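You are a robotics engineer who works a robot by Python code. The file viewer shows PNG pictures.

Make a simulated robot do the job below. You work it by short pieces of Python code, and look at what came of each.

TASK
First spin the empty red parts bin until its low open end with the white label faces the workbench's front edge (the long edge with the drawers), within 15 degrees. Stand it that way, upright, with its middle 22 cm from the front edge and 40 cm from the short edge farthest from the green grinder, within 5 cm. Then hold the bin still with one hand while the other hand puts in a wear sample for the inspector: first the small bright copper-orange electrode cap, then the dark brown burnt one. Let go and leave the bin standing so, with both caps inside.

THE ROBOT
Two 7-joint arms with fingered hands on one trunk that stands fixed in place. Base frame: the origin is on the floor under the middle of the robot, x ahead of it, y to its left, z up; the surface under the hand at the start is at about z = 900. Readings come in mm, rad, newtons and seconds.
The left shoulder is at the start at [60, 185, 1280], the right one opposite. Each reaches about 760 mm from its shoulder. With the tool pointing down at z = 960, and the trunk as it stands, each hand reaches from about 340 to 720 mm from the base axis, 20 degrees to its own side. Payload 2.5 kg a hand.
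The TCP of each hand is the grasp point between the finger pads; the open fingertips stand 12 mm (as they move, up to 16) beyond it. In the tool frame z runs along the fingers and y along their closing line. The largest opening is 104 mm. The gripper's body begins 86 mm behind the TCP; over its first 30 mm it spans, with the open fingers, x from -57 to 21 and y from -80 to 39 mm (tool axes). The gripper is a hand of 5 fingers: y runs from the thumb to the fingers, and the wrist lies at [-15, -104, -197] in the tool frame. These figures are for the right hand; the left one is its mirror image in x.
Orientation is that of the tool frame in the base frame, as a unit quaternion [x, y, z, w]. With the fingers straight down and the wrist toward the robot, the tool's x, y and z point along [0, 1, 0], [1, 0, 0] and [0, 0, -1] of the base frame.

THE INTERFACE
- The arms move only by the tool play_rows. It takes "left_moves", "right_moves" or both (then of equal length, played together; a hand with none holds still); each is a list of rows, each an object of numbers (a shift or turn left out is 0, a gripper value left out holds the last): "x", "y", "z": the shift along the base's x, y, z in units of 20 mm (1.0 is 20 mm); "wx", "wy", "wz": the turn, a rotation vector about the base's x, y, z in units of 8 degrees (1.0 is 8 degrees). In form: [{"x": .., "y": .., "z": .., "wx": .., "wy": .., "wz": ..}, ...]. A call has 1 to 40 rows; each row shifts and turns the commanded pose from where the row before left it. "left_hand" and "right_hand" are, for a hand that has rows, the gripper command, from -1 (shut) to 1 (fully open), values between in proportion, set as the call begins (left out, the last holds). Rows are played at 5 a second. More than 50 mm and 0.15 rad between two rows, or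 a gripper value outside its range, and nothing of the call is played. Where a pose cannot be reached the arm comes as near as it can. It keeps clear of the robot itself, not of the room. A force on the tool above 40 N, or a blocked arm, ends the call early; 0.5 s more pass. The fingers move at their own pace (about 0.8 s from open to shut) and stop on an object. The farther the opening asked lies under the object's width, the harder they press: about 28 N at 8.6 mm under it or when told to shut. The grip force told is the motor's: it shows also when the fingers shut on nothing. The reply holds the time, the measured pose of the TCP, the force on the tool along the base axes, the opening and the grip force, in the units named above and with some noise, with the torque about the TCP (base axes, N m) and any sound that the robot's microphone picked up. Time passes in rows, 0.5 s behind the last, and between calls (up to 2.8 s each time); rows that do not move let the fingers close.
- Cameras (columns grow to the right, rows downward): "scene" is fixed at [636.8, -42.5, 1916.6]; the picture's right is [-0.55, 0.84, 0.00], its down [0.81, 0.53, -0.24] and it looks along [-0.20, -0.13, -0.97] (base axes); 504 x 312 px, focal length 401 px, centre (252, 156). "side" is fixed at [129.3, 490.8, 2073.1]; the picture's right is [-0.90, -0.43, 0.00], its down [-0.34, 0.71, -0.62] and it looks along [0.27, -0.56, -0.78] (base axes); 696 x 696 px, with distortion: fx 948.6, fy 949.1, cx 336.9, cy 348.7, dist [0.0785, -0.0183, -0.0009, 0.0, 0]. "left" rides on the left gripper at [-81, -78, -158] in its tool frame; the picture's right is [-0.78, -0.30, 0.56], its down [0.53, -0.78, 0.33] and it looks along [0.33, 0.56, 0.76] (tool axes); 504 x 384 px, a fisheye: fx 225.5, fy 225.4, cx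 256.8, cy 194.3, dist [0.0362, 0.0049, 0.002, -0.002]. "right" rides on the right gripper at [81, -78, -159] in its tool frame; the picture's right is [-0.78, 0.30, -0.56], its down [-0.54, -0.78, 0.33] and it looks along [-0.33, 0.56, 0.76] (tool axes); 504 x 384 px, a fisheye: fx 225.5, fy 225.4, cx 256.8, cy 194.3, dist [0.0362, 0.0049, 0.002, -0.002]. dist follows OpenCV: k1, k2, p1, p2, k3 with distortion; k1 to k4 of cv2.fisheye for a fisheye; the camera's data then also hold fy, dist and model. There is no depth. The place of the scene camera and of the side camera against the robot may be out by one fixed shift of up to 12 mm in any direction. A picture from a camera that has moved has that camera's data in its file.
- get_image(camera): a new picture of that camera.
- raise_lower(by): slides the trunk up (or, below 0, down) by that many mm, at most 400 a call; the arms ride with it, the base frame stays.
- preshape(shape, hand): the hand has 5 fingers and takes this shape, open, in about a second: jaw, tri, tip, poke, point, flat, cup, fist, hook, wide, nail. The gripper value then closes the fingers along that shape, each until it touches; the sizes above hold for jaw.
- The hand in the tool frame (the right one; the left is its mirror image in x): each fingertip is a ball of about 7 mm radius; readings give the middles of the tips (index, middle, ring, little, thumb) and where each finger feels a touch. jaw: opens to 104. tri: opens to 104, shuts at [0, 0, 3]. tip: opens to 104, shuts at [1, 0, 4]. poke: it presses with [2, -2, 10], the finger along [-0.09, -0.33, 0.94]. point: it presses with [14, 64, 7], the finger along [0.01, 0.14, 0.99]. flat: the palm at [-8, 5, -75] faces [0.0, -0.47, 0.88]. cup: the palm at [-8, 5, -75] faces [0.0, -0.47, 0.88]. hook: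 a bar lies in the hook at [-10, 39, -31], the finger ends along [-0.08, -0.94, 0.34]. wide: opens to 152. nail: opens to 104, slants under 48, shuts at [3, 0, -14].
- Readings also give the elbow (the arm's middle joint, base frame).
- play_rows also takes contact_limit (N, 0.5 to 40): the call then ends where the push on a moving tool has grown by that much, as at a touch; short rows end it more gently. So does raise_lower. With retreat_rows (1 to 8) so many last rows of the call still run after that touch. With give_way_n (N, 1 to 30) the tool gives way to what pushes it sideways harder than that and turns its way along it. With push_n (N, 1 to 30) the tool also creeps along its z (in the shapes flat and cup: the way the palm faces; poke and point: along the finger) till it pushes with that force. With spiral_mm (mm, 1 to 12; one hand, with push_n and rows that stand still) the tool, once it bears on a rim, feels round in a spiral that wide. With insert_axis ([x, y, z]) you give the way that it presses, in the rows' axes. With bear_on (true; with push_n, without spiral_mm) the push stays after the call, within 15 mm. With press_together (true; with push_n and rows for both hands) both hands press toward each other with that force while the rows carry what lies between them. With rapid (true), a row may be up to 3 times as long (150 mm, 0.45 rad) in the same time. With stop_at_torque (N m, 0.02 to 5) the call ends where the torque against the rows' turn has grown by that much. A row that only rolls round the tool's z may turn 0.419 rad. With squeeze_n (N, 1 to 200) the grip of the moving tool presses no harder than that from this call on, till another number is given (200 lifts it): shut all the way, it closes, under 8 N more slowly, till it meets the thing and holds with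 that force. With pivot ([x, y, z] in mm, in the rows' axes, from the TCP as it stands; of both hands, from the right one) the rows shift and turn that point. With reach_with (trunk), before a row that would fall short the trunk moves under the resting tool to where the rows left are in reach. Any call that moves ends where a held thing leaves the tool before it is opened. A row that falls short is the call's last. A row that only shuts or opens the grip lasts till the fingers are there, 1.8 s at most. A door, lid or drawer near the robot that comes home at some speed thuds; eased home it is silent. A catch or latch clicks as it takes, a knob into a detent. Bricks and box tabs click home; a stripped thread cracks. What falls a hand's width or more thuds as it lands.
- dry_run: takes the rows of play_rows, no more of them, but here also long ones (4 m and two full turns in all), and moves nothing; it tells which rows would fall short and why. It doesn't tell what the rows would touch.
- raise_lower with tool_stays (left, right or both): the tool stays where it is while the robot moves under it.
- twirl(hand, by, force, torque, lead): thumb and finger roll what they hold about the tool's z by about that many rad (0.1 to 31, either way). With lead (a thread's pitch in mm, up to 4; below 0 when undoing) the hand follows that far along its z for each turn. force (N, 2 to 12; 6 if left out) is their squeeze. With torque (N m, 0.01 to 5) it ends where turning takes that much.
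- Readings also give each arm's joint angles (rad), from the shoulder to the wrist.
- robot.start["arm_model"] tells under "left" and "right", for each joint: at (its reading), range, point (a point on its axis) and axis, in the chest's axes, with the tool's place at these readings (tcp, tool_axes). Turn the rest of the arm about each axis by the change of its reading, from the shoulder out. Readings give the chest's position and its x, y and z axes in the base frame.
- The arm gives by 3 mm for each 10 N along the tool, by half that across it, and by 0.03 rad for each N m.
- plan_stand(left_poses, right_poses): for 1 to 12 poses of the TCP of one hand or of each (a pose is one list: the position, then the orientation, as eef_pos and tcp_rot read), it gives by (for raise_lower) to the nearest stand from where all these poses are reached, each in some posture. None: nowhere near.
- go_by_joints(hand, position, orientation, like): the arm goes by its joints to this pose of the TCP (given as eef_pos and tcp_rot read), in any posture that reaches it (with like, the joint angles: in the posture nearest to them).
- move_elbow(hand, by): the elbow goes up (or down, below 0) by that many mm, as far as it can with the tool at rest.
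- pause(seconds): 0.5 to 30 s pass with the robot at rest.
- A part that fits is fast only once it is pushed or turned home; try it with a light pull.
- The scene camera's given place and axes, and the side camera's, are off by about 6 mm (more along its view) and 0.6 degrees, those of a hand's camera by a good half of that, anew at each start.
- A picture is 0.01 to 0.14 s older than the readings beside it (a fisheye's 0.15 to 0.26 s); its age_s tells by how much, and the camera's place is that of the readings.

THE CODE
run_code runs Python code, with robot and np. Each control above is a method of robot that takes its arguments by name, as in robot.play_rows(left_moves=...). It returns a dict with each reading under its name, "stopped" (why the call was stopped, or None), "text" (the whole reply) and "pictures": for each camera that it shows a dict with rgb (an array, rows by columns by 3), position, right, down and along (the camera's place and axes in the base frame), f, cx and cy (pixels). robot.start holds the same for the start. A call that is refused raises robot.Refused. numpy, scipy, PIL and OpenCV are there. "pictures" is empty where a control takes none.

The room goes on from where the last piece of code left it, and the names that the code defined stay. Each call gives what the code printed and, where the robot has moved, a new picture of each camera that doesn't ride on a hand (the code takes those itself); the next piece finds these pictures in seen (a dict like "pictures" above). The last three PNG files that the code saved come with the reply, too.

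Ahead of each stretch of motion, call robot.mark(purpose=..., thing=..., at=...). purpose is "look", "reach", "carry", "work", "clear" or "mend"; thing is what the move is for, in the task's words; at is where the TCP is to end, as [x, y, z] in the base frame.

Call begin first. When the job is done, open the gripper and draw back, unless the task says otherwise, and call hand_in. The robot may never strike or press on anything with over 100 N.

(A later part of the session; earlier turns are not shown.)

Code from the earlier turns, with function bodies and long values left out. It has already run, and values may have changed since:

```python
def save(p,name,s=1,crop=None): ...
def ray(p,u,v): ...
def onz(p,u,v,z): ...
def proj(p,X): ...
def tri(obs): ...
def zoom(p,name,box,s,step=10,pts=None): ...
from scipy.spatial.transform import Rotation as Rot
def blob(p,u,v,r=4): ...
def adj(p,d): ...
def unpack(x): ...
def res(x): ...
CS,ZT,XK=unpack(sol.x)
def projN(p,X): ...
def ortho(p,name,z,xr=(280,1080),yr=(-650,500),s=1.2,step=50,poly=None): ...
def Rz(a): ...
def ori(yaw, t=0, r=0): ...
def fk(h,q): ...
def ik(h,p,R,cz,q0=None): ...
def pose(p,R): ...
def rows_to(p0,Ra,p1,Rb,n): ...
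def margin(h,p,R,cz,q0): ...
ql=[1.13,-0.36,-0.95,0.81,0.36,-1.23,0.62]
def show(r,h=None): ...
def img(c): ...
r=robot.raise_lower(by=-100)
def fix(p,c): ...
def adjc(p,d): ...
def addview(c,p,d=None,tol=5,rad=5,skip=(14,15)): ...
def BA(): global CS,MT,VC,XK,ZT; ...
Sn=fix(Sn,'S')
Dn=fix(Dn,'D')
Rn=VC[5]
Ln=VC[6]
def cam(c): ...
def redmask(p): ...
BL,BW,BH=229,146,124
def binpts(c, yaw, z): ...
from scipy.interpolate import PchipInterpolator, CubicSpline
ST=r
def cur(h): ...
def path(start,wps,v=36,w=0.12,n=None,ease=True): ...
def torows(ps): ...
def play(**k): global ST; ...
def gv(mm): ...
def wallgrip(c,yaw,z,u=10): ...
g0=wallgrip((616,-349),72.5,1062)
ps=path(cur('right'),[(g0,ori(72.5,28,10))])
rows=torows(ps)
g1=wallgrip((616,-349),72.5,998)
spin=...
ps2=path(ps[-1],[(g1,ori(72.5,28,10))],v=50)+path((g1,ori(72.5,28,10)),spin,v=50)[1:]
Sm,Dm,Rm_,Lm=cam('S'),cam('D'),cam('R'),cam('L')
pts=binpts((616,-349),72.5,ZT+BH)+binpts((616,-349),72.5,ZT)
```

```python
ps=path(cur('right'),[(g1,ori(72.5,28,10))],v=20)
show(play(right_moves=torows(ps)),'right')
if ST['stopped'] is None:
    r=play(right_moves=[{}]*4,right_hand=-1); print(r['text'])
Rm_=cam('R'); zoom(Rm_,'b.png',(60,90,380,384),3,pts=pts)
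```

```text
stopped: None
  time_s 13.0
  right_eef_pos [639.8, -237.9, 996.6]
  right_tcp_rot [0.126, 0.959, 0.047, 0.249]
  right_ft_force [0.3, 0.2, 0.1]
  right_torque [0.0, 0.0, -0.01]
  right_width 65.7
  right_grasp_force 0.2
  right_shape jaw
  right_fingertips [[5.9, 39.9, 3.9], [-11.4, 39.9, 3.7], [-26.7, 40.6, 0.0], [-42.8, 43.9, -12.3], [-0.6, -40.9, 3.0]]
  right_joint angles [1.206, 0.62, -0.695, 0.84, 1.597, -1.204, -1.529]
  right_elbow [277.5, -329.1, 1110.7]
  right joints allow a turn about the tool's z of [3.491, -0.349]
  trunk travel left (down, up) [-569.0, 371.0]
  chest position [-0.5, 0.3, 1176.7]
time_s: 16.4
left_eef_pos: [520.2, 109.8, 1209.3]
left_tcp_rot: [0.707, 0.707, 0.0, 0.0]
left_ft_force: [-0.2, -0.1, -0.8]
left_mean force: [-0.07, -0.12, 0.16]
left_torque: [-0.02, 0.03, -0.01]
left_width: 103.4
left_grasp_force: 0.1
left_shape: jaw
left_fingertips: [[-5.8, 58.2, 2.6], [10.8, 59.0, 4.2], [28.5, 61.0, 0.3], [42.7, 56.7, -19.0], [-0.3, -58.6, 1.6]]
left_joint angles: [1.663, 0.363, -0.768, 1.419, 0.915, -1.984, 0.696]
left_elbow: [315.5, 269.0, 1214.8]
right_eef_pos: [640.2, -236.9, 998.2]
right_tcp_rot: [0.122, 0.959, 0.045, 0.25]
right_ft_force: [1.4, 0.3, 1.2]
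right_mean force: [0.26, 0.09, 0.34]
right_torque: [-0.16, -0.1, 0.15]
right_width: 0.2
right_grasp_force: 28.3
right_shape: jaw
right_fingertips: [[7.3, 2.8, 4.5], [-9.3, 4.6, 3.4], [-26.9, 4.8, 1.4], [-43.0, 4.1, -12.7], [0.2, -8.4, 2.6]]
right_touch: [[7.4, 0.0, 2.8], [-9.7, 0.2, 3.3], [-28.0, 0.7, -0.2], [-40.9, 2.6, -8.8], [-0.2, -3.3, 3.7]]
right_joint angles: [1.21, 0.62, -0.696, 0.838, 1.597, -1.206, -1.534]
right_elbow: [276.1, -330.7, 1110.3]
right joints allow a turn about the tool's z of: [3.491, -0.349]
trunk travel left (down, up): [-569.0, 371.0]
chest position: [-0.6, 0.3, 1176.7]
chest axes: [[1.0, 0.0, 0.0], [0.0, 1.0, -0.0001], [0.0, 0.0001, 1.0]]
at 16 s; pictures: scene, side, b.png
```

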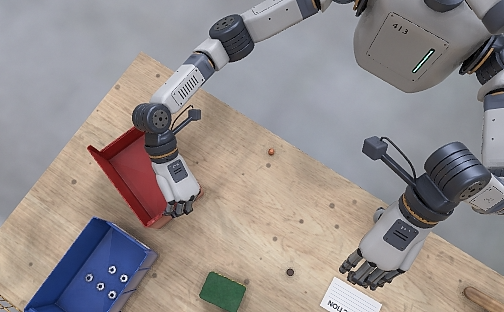

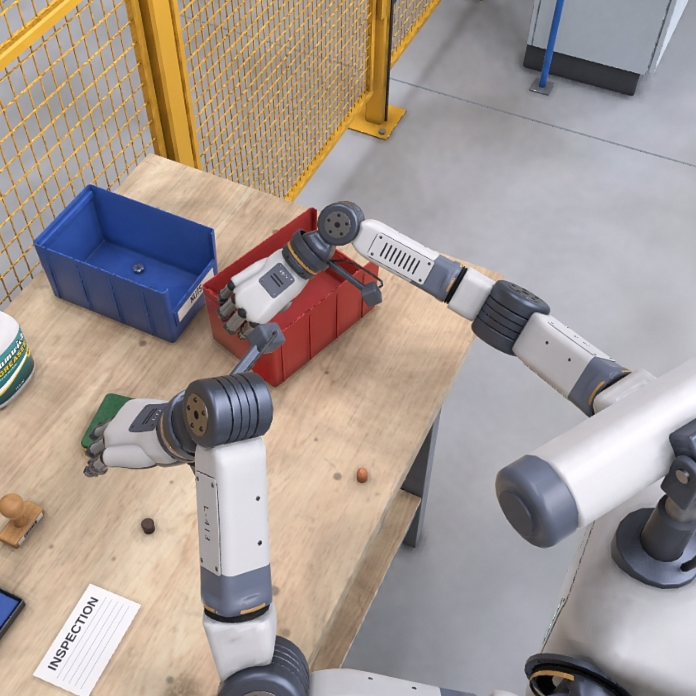

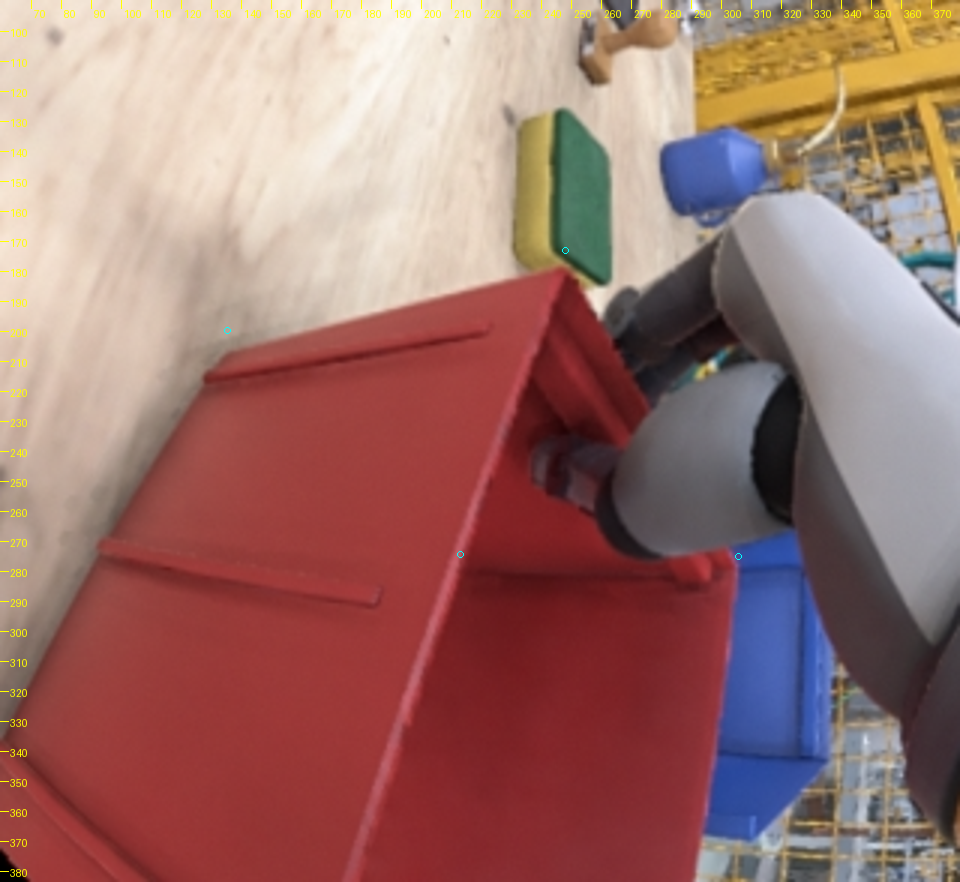

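```python
robot.mark(purpose='work',thing='red parts bin',at=[683.5,-185,998])
ps=path((g1,ori(72.5,28,10)),spin,v=14,w=0.08); rows=torows(ps); print(len(rows))
r=play(right_moves=rows); show(r,'right')
Sm,Dm,Rm_,Lm=cam('S'),cam('D'),cam('R'),cam('L')
ortho(Sm,'a.png',ZT+BH,xr=(380,780),yr=(-360,40),s=2.5,step=20,poly=[binpts((571,-194),0,0)])
pts=binpts((571,-194),0,ZT+BH)+binpts((571,-194),0,ZT)
zoom(Dm,'c.png',(160,240,420,520),3,pts=pts); zoom(Lm,'b.png',(300,40,504,300),4,pts=pts)
```

```text
19
stopped: None
  time_s 20.6
  right_eef_pos [682.3, -184.5, 997.7]
  right_tcp_rot [0.667, 0.7, -0.111, 0.23]
  right_ft_force [-0.3, -1.5, 2.2]
  right_torque [0.0, 0.15, 0.18]
  right_width 0.2
  right_grasp_force 27.9
  right_shape jaw
  right_fingertips [[6.6, 2.6, 4.1], [-11.3, 3.6, 3.7], [-27.4, 5.8, 0.6], [-42.2, 6.7, -13.0], [0.2, -8.4, 2.6]]
  right_touch [[6.5, -0.8, 2.5], [-11.1, 0.3, 2.5], [-26.7, 1.0, -0.4], [-40.1, 3.9, -9.5], [0.8, -4.2, 3.1]]
  right_joint angles [1.295, 0.25, -0.997, 0.942, 0.29, -1.257, 0.372]
  right_elbow [317.1, -236.3, 1114.1]
  right joints allow a turn about the tool's z of [0.698, -0.698]
  trunk travel left (down, up) [-569.0, 371.0]
  chest position [0.1, -0.1, 1175.1]
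at 21 s; pictures: scene, side, a.png, c.png, b.png
```

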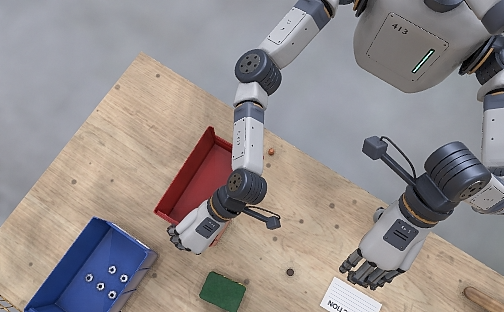

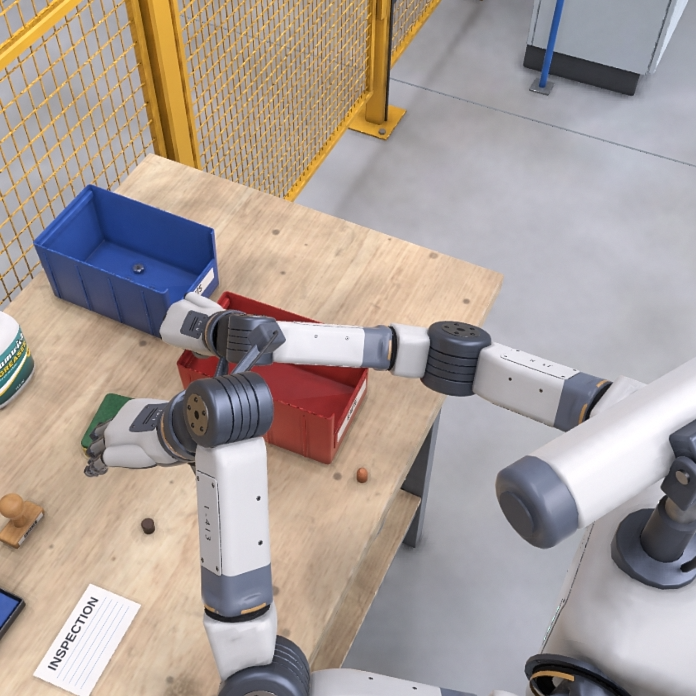

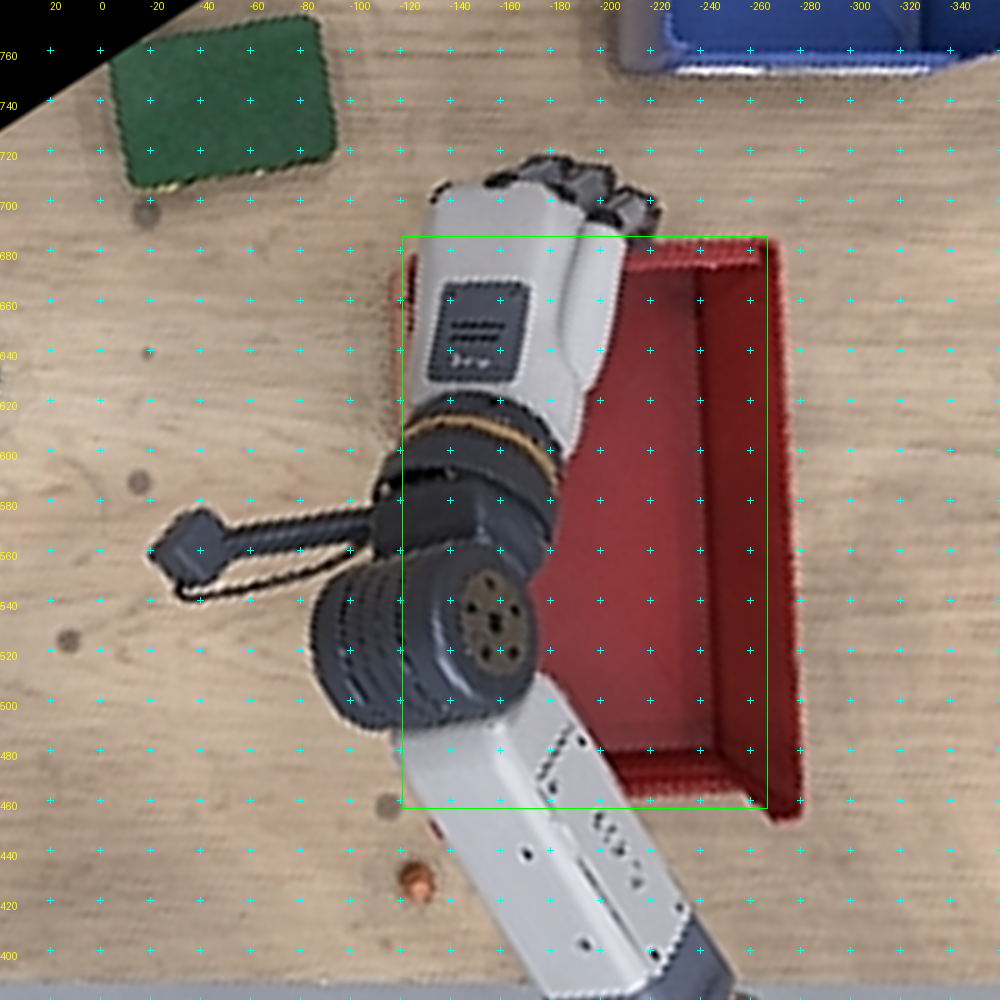

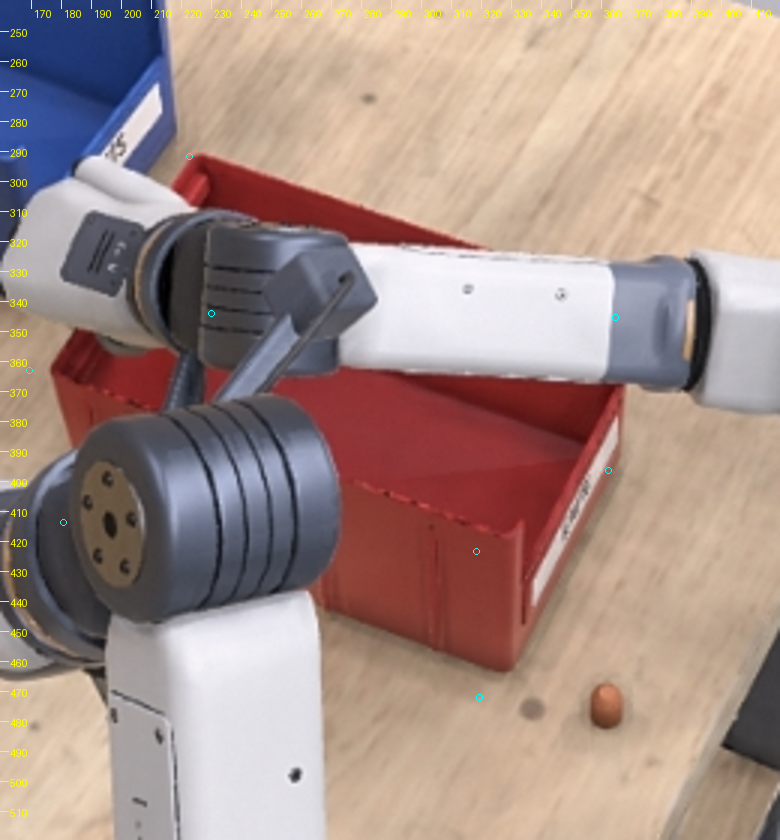

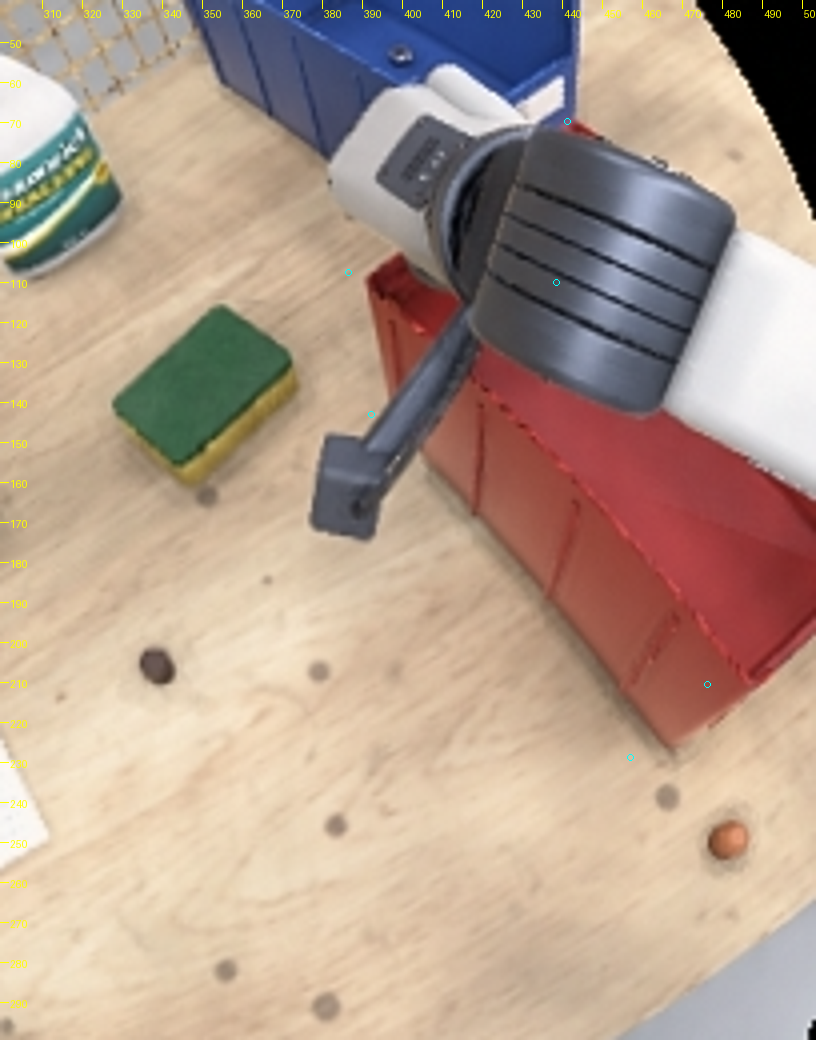

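```python
robot.mark(purpose='work',thing='red parts bin',at=[691,-182,998])
g2=spin[-1][0]; g3=g2+[8,2,0]
ps=path((g2,ori(0,28,10)),[(g3,ori(-4,28,10))],n=4)
r=play(right_moves=torows(ps)); 
robot.mark(purpose='clear',thing='red parts bin',at=[691,-182,998])
r=play(right_moves=[{}]*2,right_hand=gv(52)); show(r,'right')
Sm,Dm,Rm_,Lm=cam('S'),cam('D'),cam('R'),cam('L')
ortho(Sm,'a.png',ZT+BH,xr=(380,780),yr=(-360,40),s=2.5,step=20,poly=[binpts((571,-194),0,0)])
zoom(Dm,'c.png',(160,240,420,520),3,pts=pts); zoom(Lm,'b.png',(300,40,504,300),4,pts=pts)
```

```text
stopped: None
  time_s 23.2
  right_eef_pos [689.4, -181.4, 995.4]
  right_tcp_rot [0.692, 0.676, -0.118, 0.225]
  right_ft_force [0.2, -0.1, -0.1]
  right_mean force [-0.23, 0.02, 0.92]
  right_torque [-0.02, -0.03, 0.02]
  right_width 51.3
  right_grasp_force 0.1
  right_shape jaw
  right_fingertips [[6.1, 32.3, 4.2], [-11.9, 33.4, 3.4], [-28.0, 32.9, 0.0], [-42.7, 35.8, -12.9], [0.5, -34.0, 3.6]]
  right_joint angles [1.333, 0.166, -1.005, 0.789, 0.25, -1.239, 0.415]
  right_elbow [324.0, -211.8, 1124.6]
  right joints allow a turn about the tool's z of [0.524, -0.698]
  trunk travel left (down, up) [-569.0, 371.0]
  chest position [0.3, 0.0, 1175.1]
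at 23 s; pictures: scene, side, a.png, c.png, b.png
```

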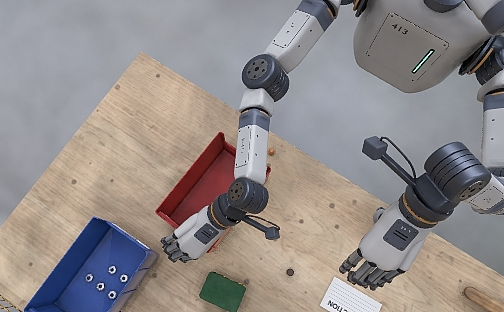

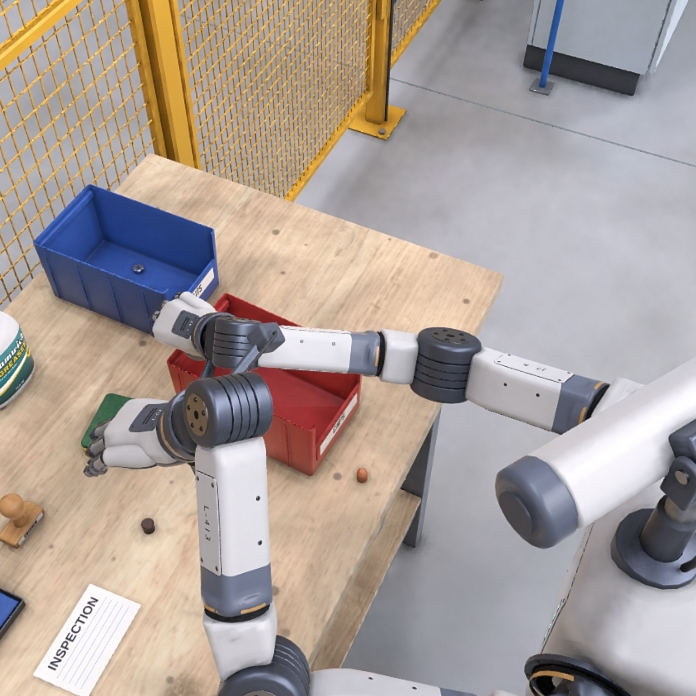

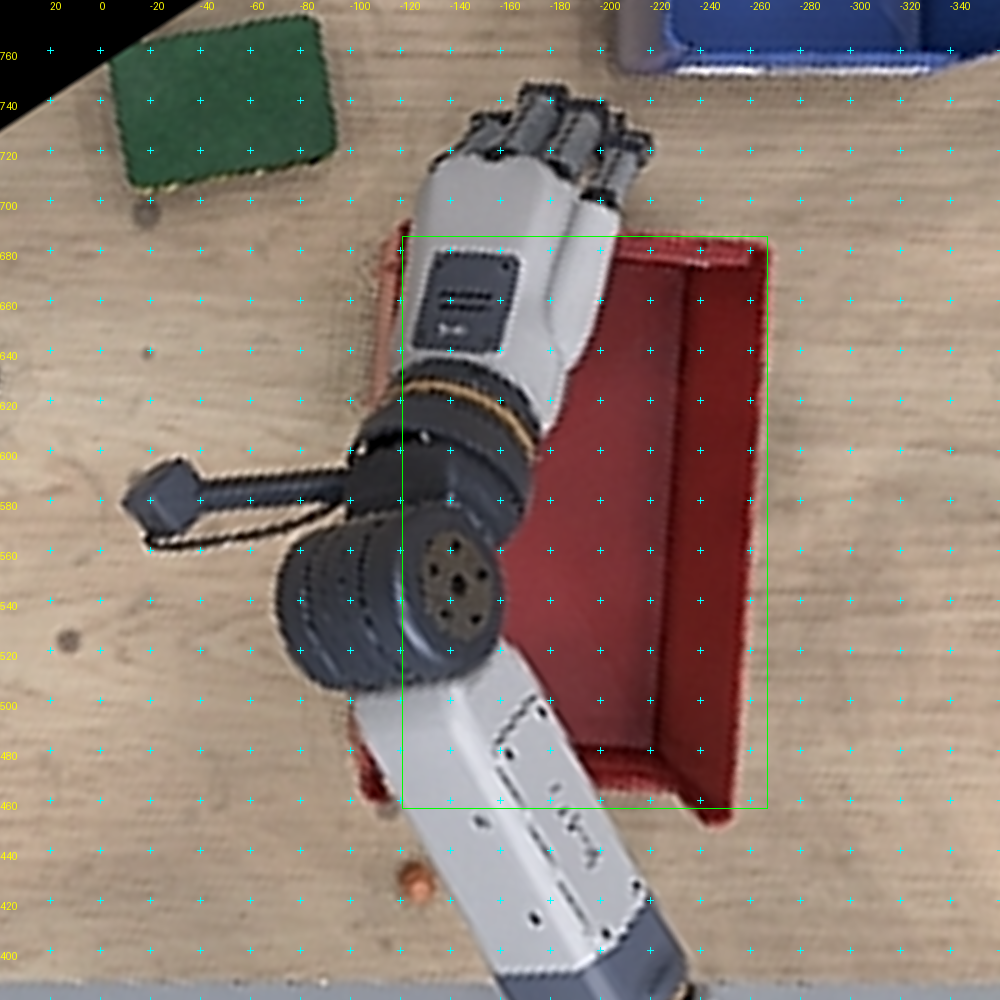

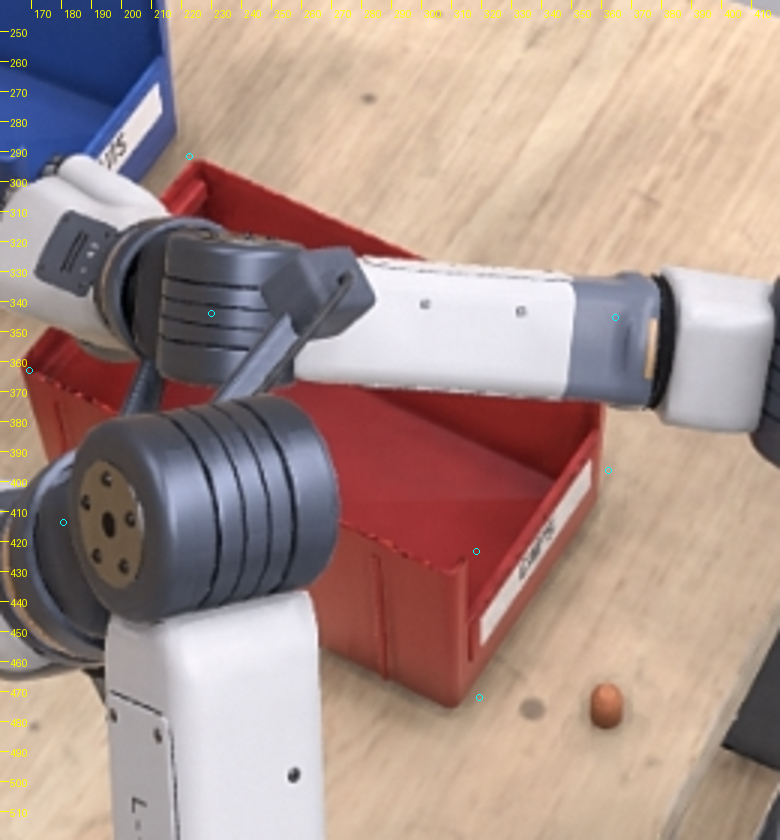

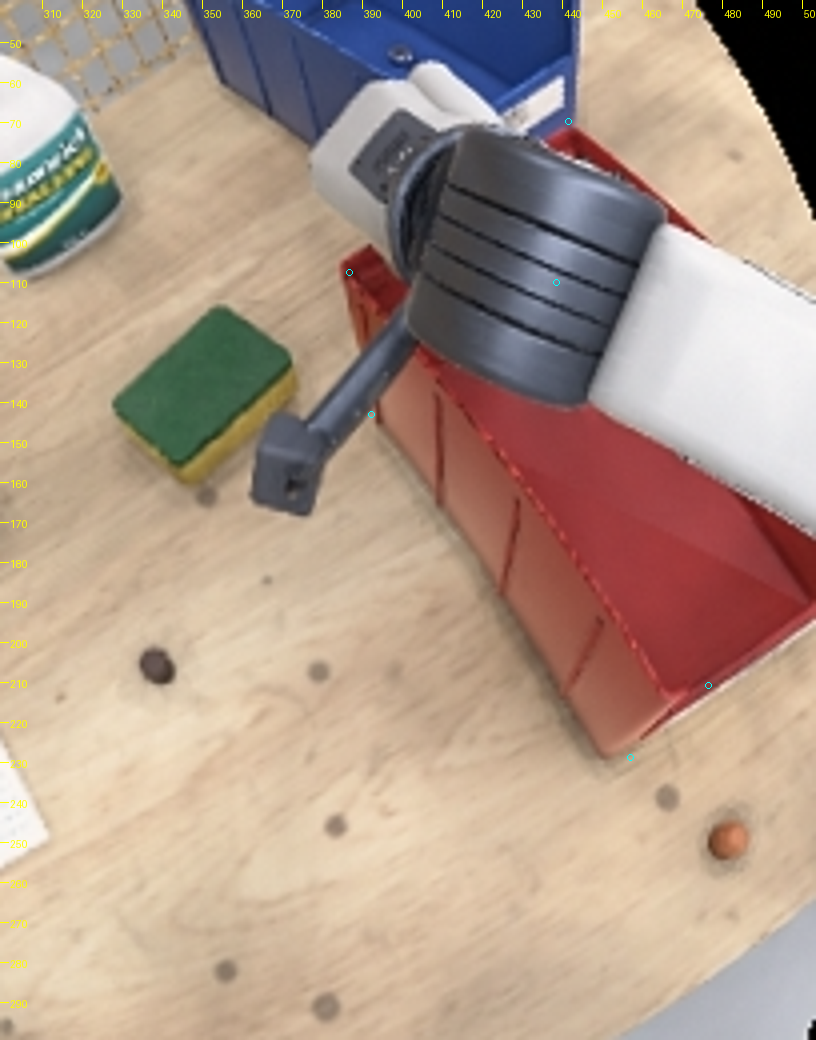

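```python
robot.mark(purpose='reach',thing='copper-orange electrode cap',at=[398,-138,916])
ST=robot.preshape(shape='tip',hand='left'); show(ST,'left')
Sm,Dm,Rm_,Lm=cam('S'),cam('D'),cam('R'),cam('L')
zoom(Sm,'a.png',(320,160,470,312),6); save(Lm,'b.png',2); save(Rm_,'c.png',2)
```

```text
stopped: None
  time_s 24.1
  left_eef_pos [520.2, 109.8, 1209.3]
  left_tcp_rot [0.707, 0.707, 0.0, 0.0]
  left_ft_force [-0.9, -0.7, -0.5]
  left_torque [0.03, 0.04, -0.02]
  left_width 102.9
  left_grasp_force 0.0
  left_shape tip
  left_fingertips [[-0.8, 58.2, 3.0], [9.5, -2.7, -44.5], [26.5, -8.1, -52.0], [36.4, -9.0, -57.1], [-0.3, -58.6, 1.6]]
  left_joint angles [1.667, 0.361, -0.768, 1.414, 0.915, -1.986, 0.695]
  left_elbow [311.3, 264.5, 1215.0]
  trunk travel left (down, up) [-569.0, 371.0]
  chest position [0.3, 0.0, 1175.1]
at 24 s; pictures: scene, side, a.png, b.png, c.png
```

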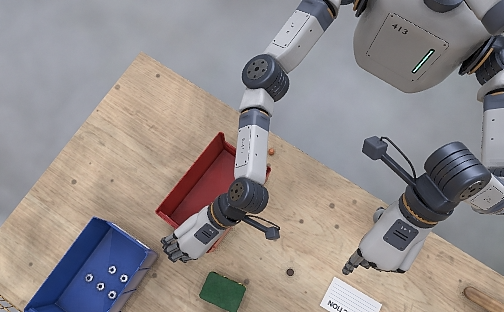

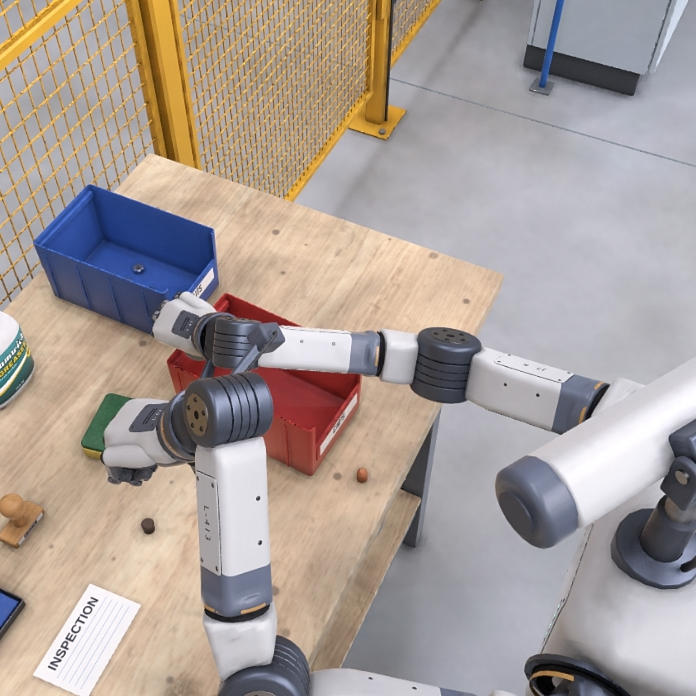

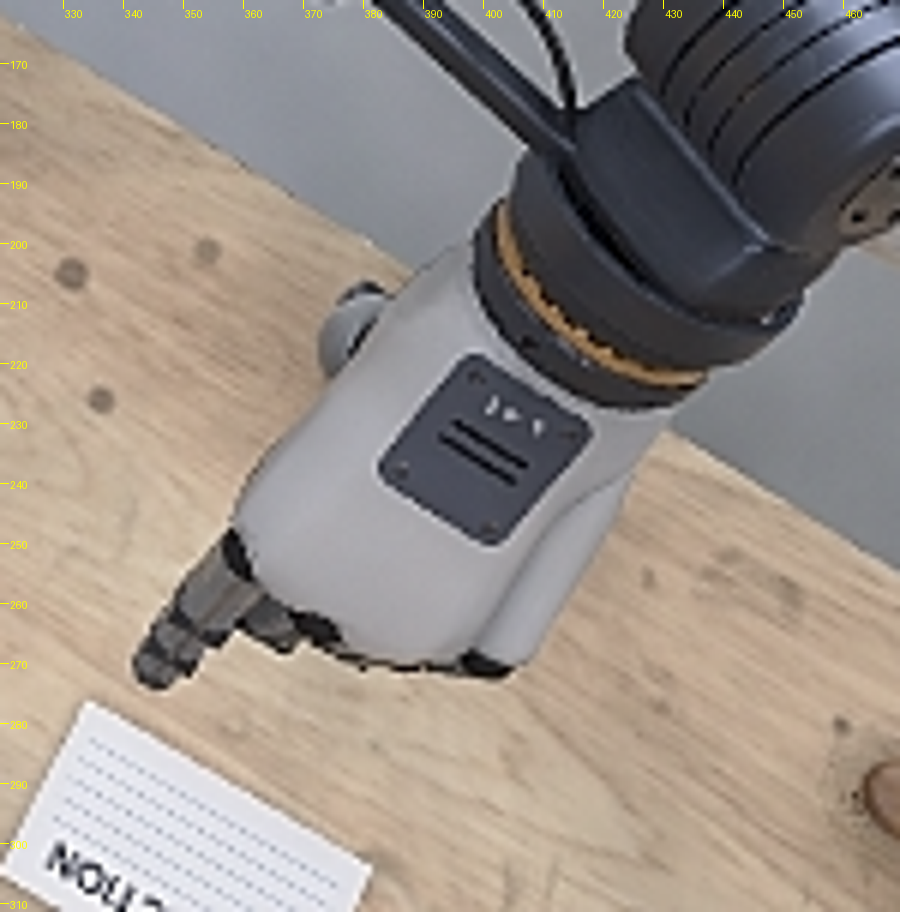

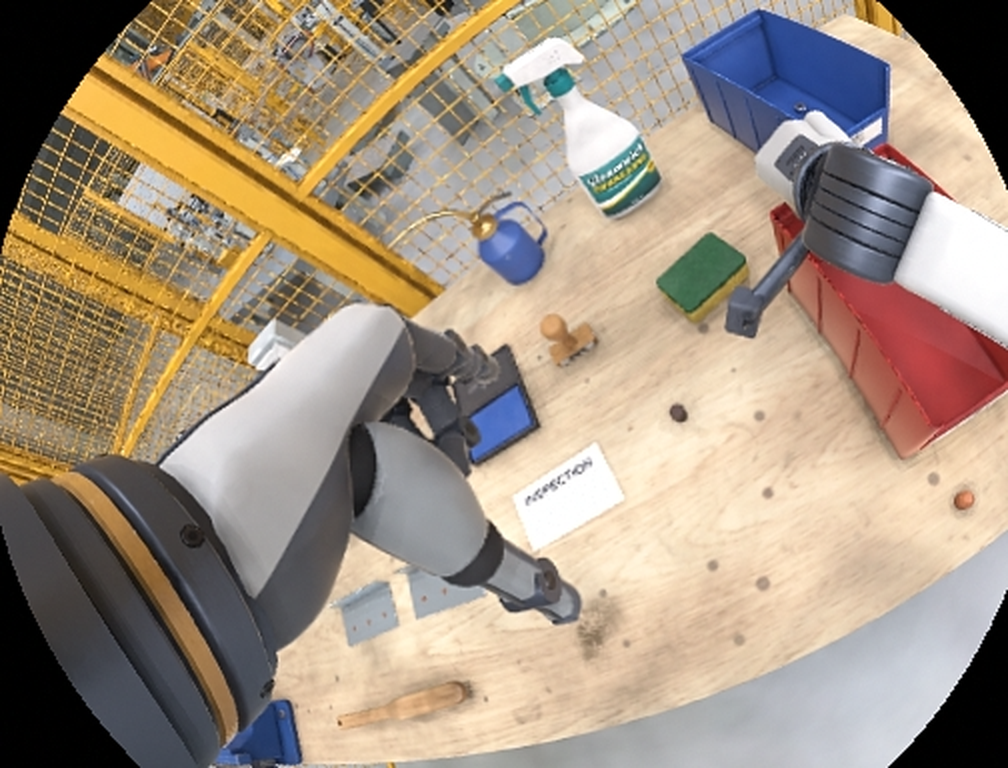

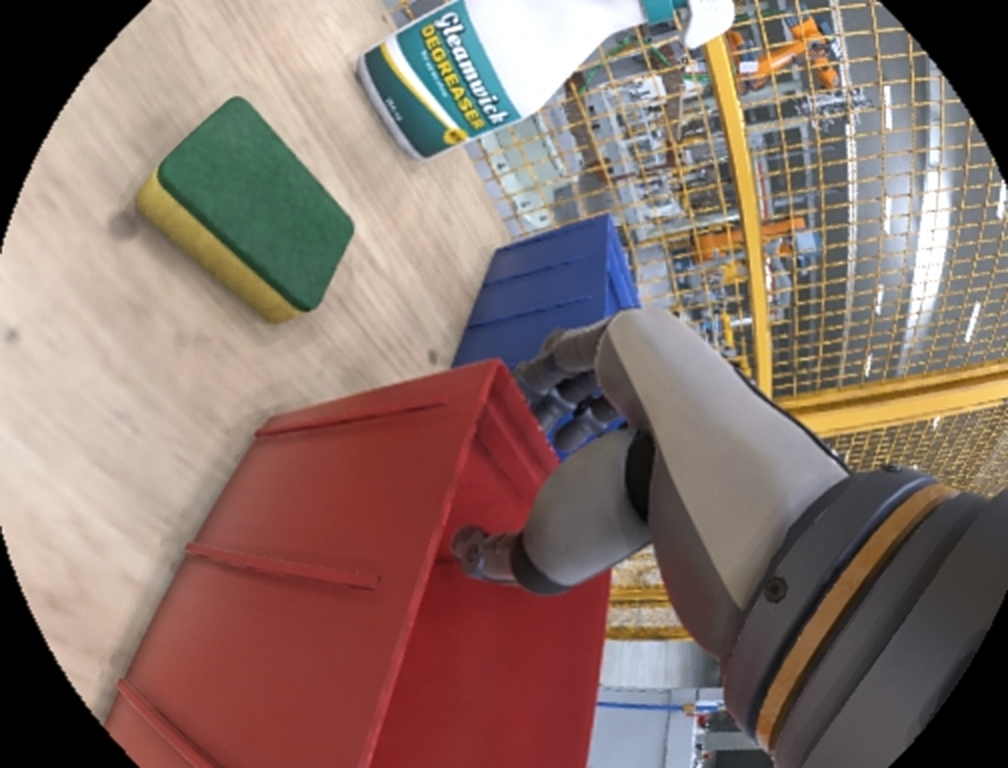

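```python
BC=np.array([571,-186.5]); BY=-3.7
def lhand(w):
    return np.array([(0,w/2+7,4,7),(-3,w/2+18,-15,8),(-8,36+.3*w,-40,9),(-10,33+.15*w,-62,10),(-12,27,-85,12),(8,28,-85,12),(9,30,-42,10),(9.5,-3,-44,7),(27,24,-85,12),(27,24,-44,10),(26,-8,-52,7),(46,15,-88,12),(46,16,-52,11),(36,-9,-57,7),
    (0,-w/2-7,3,7),(0,-w/2-18,-25,9),(-2,-35-.2*w,-50,14),(-2,-45,-70,18),(0,-56,-100,23),(0,-10,-115,22),(35,-15,-120,23),(35,-45,-115,22),(15,-60,-140,38),(15,-104,-197,45),(-81,-78,-158,26)],float)
def boxes():
    a,b=BL/2+1,BW/2+1
    return {'left':([-a,b-3,0],[a,b+3,BH]),'right':([-a,-b-3,0],[a,-b+3,BH]),'back':([a-10,-b,0],[a,b,BH]),'low':([-a-3,-b,0],[-a+3,b,69]),'postL':([-a,b-13,0],[-a+3,b,BH]),'postR':([-a,-b,0],[-a+3,-b+13,BH])}
def clear(p,R,w):
    H=lhand(w); X=Rz(-BY).apply(R.apply(H[:,:3])+p-np.r_[BC,ZT]); best=(1e9,)
    for k,(lo,hi) in boxes().items():
        d=np.linalg.norm(np.maximum(0,np.maximum(np.array(lo)-X,X-hi)),axis=1)-H[:,3]; i=d.argmin()
        if d[i]<best[0]: best=(round(d[i],1),k,int(i))
    return best
for yaw in(-90,-75,-60,-45,-30,-15,0):
    print(yaw,[(t,rr,clear(np.array([398.4,-138.3,915]),ori(yaw,t,rr),34)[0]) for t,rr in((0,0),(-10,0),(-20,0),(-25,0),(-15,6),(0,8))])
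for yaw in(-30,-20,-10):
  for t in(0,-10):
    b=max(((clear(np.array([x,y,920.]),ori(yaw,t,0),30),x,y) for x in(525,535,545) for y in range(-205,-165,5)),key=lambda a:a[0][0])
    print(yaw,t,b,margin('left',np.array([b[1],b[2],920.]),ori(yaw,t,0),1176,ql)[0])
hp=np.r_[BC+Rz(BY).apply([54,-BW/2,0])[:2],998]; print(hp)
HR=ori(90+BY,33,3)
pr=path(cur('right'),[(np.array([688,-183,1048.]),ori(-2,28,10)),(np.array([655,-225,1066.]),ori(42,30,6)),(hp+[0,0,52],HR),(hp,HR)],v=26,w=.125)
rowsR=torows(pr); print(len(rowsR),robot.dry_run(right_moves=rowsR)['text'])
for p,Rr in pr: print(p.round(),(Rr.apply([[0,-34,3],[6,33,4],[-28,33,0]])+p).round().tolist())
```

```text
-90 [(0, 0, np.float64(-1.1)), (-10, 0, np.float64(8.9)), (-20, 0, np.float64(20.7)), (-25, 0, np.float64(26.7)), (-15, 6, np.float64(15.8)), (0, 8, np.float64(-0.6))]
-75 [(0, 0, np.float64(-2.9)), (-10, 0, np.float64(6.7)), (-20, 0, np.float64(18.0)), (-25, 0, np.float64(23.8)), (-15, 6, np.float64(14.7)), (0, 8, np.float64(-0.5))]
-60 [(0, 0, np.float64(-1.3)), (-10, 0, np.float64(7.1)), (-20, 0, np.float64(17.2)), (-25, 0, np.float64(22.4)), (-15, 6, np.float64(15.7)), (0, 8, np.float64(2.8))]
-45 [(0, 0, np.float64(3.5)), (-10, 0, np.float64(10.2)), (-20, 0, np.float64(18.4)), (-25, 0, np.float64(22.6)), (-15, 6, np.float64(18.8)), (0, 8, np.float64(9.0))]
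-30 [(0, 0, np.float64(10.0)), (-10, 0, np.float64(13.0)), (-20, 0, np.float64(15.8)), (-25, 0, np.float64(17.1)), (-15, 6, np.float64(18.9)), (0, 8, np.float64(15.4))]
-15 [(0, 0, np.float64(4.1)), (-10, 0, np.float64(5.5)), (-20, 0, np.float64(6.7)), (-25, 0, np.float64(7.3)), (-15, 6, np.float64(10.7)), (0, 8, np.float64(10.0))]
0 [(0, 0, np.float64(1.2)), (-10, 0, np.float64(0.8)), (-20, 0, np.float64(0.4)), (-25, 0, np.float64(0.2)), (-15, 6, np.float64(4.9)), (0, 8, np.float64(7.2))]
-30 0 ((np.float64(14.8), 'right', 2), 545, -205) 0.0
-30 -10 ((np.float64(18.6), 'left', 21), 545, -185) 0.02
-20 0 ((np.float64(19.8), 'right', 4), 545, -205) -0.05
-20 -10 ((np.float64(16.6), 'low', 17), 535, -190) -0.07
-10 0 ((np.float64(25.3), 'left', 21), 545, -200) -0.1
-10 -10 ((np.float64(19.5), 'right', 4), 545, -195) 23393201988852.78
[ 620.17658488 -262.83258478  998.        ]
Traceback (most recent call last):
  File "code21", line 24, in <module>
    rowsR=torows(pr); print(len(rowsR),robot.dry_run(right_moves=rowsR)['text'])
  File "code15", line 19, in torows
    assert np.linalg.norm(d)<2.49 and np.linalg.norm(w)<1.07,(d,w)
           ^^^^^^^^^^^^^^^^^^^^^^^^^^^^^^^^^^^^^^^^^^^^^^^^^
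AssertionError: (array([-0.36072637, -0.39276792, -0.07555102]), array([-0.09347749, -0.04096492,  1.10693016]))
at 24 s; pictures: none, as the robot has not moved
```

```python
def j2best(p,R,cz=1176):
    # best shoulder-swing margin from the wrist point alone, on the elbow circle
    W=p+R.apply([15,-104,-197])-np.array([60,185,cz]); d=np.linalg.norm(W); a,b=270.8,260.8
    if d>527: return -1,d
    c=(a*a-b*b+d*d)/(2*d); h=np.sqrt(a*a-c*c); n=W/d
    ey=c*n[1]+h*np.sqrt(1-n[1]**2)
    return ey,d
out=[]
for yaw in(-50,-40,-30,-20,-10,0):
  for t in(-15,-10,-5,0,5):
    for rr in(0,6,12):
      Rr=ori(yaw,t,rr)
      for x in(515,525,535,545):
        for y in range(-205,-165,5):
            p=np.array([x,y,920.]); ey,d=j2best(p,Rr)
            if d<527 and ey>-92:
                c=clear(p,Rr,30); out.append((c[0],c[1],c[2],yaw,t,rr,x,y,round(ey),round(d)))
out.sort(reverse=True)
for o in out[:14]: print(o,margin('left',np.array([o[6],o[7],920.]),ori(*o[3:6]),1176,ql)[0])
pr=path(cur('right'),[(np.array([688,-183,1048.]),ori(-2,28,10)),(np.array([655,-225,1066.]),ori(42,30,6)),(hp+[0,0,52],HR),(hp,HR)],v=26,w=.11)
rowsR=torows(pr); print(len(rowsR),robot.dry_run(right_moves=rowsR)['text'])
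for p,Rr in pr: print(p.round(),(Rr.apply([[0,-34,3],[6,33,4],[-28,33,0]])+p).round().tolist())
```

```text
(np.float64(14.2), 'low', 17, -40, -5, 0, 525, -195, -91, 500) 0.14
(np.float64(13.4), 'right', 2, -50, -10, 0, 535, -190, -89, 503) 0.14
(np.float64(13.1), 'postL', 22, -50, -15, 0, 535, -185, -87, 497) 0.15
(np.float64(12.6), 'low', 17, -30, -5, 6, 535, -200, -92, 495) 0.13
(np.float64(12.1), 'left', 21, -50, -15, 0, 545, -180, -88, 501) 0.15
(np.float64(11.9), 'postL', 22, -50, -10, 0, 525, -190, -81, 495) 0.17
(np.float64(11.9), 'left', 21, -40, 0, 0, 525, -200, -89, 504) 0.14
(np.float64(11.7), 'postL', 22, -40, -15, 0, 535, -175, -90, 495) 0.14
(np.float64(11.2), 'postL', 22, -40, -10, 6, 545, -195, -87, 497) 0.15
(np.float64(11.0), 'postL', 22, -40, -15, 6, 545, -190, -89, 494) 0.14
(np.float64(11.0), 'left', 21, -40, -5, 0, 525, -190, -84, 497) 0.16
(np.float64(10.8), 'left', 21, -30, 5, 0, 525, -205, -90, 503) 0.14
(np.float64(10.5), 'left', 21, -30, 0, 0, 525, -195, -90, 499) 0.14
(np.float64(10.5), 'left', 21, -30, -5, 0, 525, -185, -90, 495) 0.14
21 every row is in reach
right fingertips at the last pose, as now bent (base frame): [[620.0, -230.0, 995.0], [635.0, -231.0, 1004.0], [647.0, -231.0, 1017.0], [652.0, -231.0, 1036.0], [622.0, -297.0, 996.0]]
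[ 689. -181.  995.] [[656.0, -183.0, 988.0], [723.0, -178.0, 994.0], [720.0, -206.0, 1013.0]]
[ 689. -181. 1004.] [[656.0, -183.0, 997.0], [723.0, -178.0, 1003.0], [720.0, -206.0, 1022.0]]
[ 689. -182. 1025.] [[656.0, -184.0, 1018.0], [723.0, -178.0, 1024.0], [720.0, -206.0, 1044.0]]
[ 688. -183. 1046.] [[655.0, -186.0, 1039.0], [722.0, -178.0, 1045.0], [720.0, -206.0, 1065.0]]
[ 687. -185. 1052.] [[654.0, -189.0, 1044.0], [720.0, -179.0, 1051.0], [719.0, -207.0, 1070.0]]
[ 683. -189. 1056.] [[651.0, -195.0, 1049.0], [716.0, -180.0, 1055.0], [717.0, -208.0, 1074.0]]
[ 679. -195. 1060.] [[647.0, -204.0, 1052.0], [711.0, -183.0, 1058.0], [715.0, -211.0, 1077.0]]
[ 674. -201. 1062.] [[643.0, -215.0, 1055.0], [704.0, -186.0, 1060.0], [712.0, -213.0, 1080.0]]
[ 668. -209. 1064.] [[639.0, -226.0, 1058.0], [696.0, -190.0, 1061.0], [707.0, -215.0, 1082.0]]
[ 663. -216. 1065.] [[636.0, -237.0, 1059.0], [688.0, -194.0, 1062.0], [702.0, -217.0, 1083.0]]
[ 657. -222. 1066.] [[633.0, -246.0, 1060.0], [680.0, -198.0, 1063.0], [697.0, -219.0, 1083.0]]
[ 652. -228. 1066.] [[631.0, -254.0, 1060.0], [672.0, -201.0, 1062.0], [691.0, -221.0, 1083.0]]
[ 647. -235. 1065.] [[629.0, -263.0, 1060.0], [663.0, -205.0, 1062.0], [684.0, -222.0, 1082.0]]
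[ 640. -241. 1064.] [[627.0, -272.0, 1059.0], [653.0, -210.0, 1060.0], [676.0, -224.0, 1081.0]]
[ 634. -248. 1063.] [[625.0, -280.0, 1058.0], [642.0, -216.0, 1058.0], [667.0, -226.0, 1080.0]]
[ 629. -254. 1060.] [[623.0, -287.0, 1056.0], [633.0, -221.0, 1056.0], [658.0, -228.0, 1077.0]]
[ 624. -259. 1057.] [[622.0, -293.0, 1053.0], [625.0, -225.0, 1052.0], [651.0, -230.0, 1074.0]]
[ 621. -262. 1054.] [[621.0, -296.0, 1050.0], [620.0, -229.0, 1049.0], [646.0, -231.0, 1070.0]]
[ 620. -263. 1049.] [[621.0, -297.0, 1045.0], [619.0, -229.0, 1044.0], [645.0, -231.0, 1065.0]]
[ 620. -263. 1028.] [[621.0, -297.0, 1024.0], [619.0, -229.0, 1023.0], [645.0, -231.0, 1045.0]]
[ 620. -263. 1007.] [[621.0, -297.0, 1003.0], [619.0, -229.0, 1002.0], [645.0, -231.0, 1024.0]]
[ 620. -263.  998.] [[621.0, -297.0, 994.0], [619.0, -229.0, 993.0], [645.0, -231.0, 1015.0]]
at 24 s; pictures: scene, side
```

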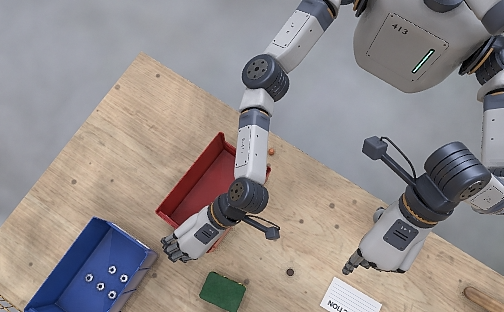

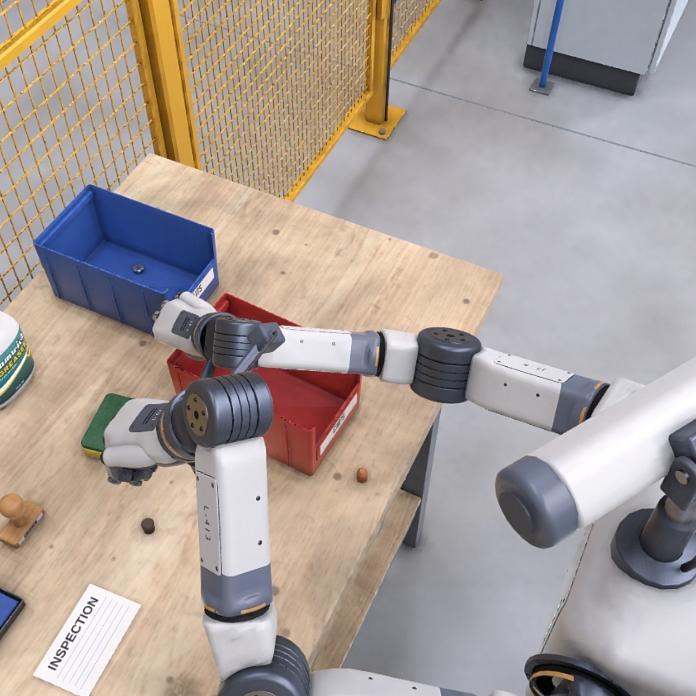

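```python
hp=np.r_[BC+Rz(BY).apply([60,-BW/2+1,0])[:2],998]; HR=ori(90+BY,33,2); print(hp)
pr=path(cur('right'),[(np.array([688,-183,1048.]),ori(-2,28,10)),(np.array([657,-225,1064.]),ori(42,30,6)),(hp+[0,0,52],HR),(hp,HR)],v=26,w=.11)
rowsR=torows(pr); d=robot.dry_run(right_moves=rowsR)['text']; print(d)
if d.startswith('every'):
    robot.mark(purpose='reach',thing='red parts bin',at=[float(a) for a in hp.round()])
    show(play(right_moves=rowsR),'right')
Sm,Dm,Rm_,Lm=cam('S'),cam('D'),cam('R'),cam('L')
ortho(Sm,'a.png',ZT+BH,xr=(380,780),yr=(-400,0),s=2.5,step=20,poly=[binpts(BC,BY,0)])
pts=binpts(BC,BY,ZT+BH)+binpts(BC,BY,ZT)
zoom(Rm_,'b.png',(0,0,504,384),2,20,pts=pts)
```

```text
[ 626.2286109  -262.22186301  998.        ]
every row is in reach
right fingertips at the last pose, as now bent (base frame): [[627.0, -229.0, 995.0], [641.0, -230.0, 1004.0], [653.0, -230.0, 1017.0], [658.0, -230.0, 1036.0], [628.0, -297.0, 997.0]]
stopped: None
  time_s 28.6
  right_eef_pos [627.7, -262.3, 999.0]
  right_tcp_rot [0.026, 0.958, 0.007, 0.285]
  right_ft_force [-0.6, 0.0, 0.7]
  right_torque [0.01, 0.02, -0.02]
  right_width 51.3
  right_grasp_force 0.0
  right_shape jaw
  right_fingertips [[6.1, 32.3, 4.2], [-11.9, 33.4, 3.4], [-28.4, 34.0, 0.3], [-42.7, 35.8, -12.9], [0.5, -34.0, 3.6]]
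  right_joint angles [1.206, 0.634, -0.62, 0.817, 1.538, -1.339, -1.766]
  right_elbow [271.4, -336.7, 1108.6]
  right joints allow a turn about the tool's z of [4.014, -0.349]
  trunk travel left (down, up) [-569.0, 371.0]
  chest position [-0.0, 1.2, 1176.8]
at 29 s; pictures: scene, side, a.png, b.png
```

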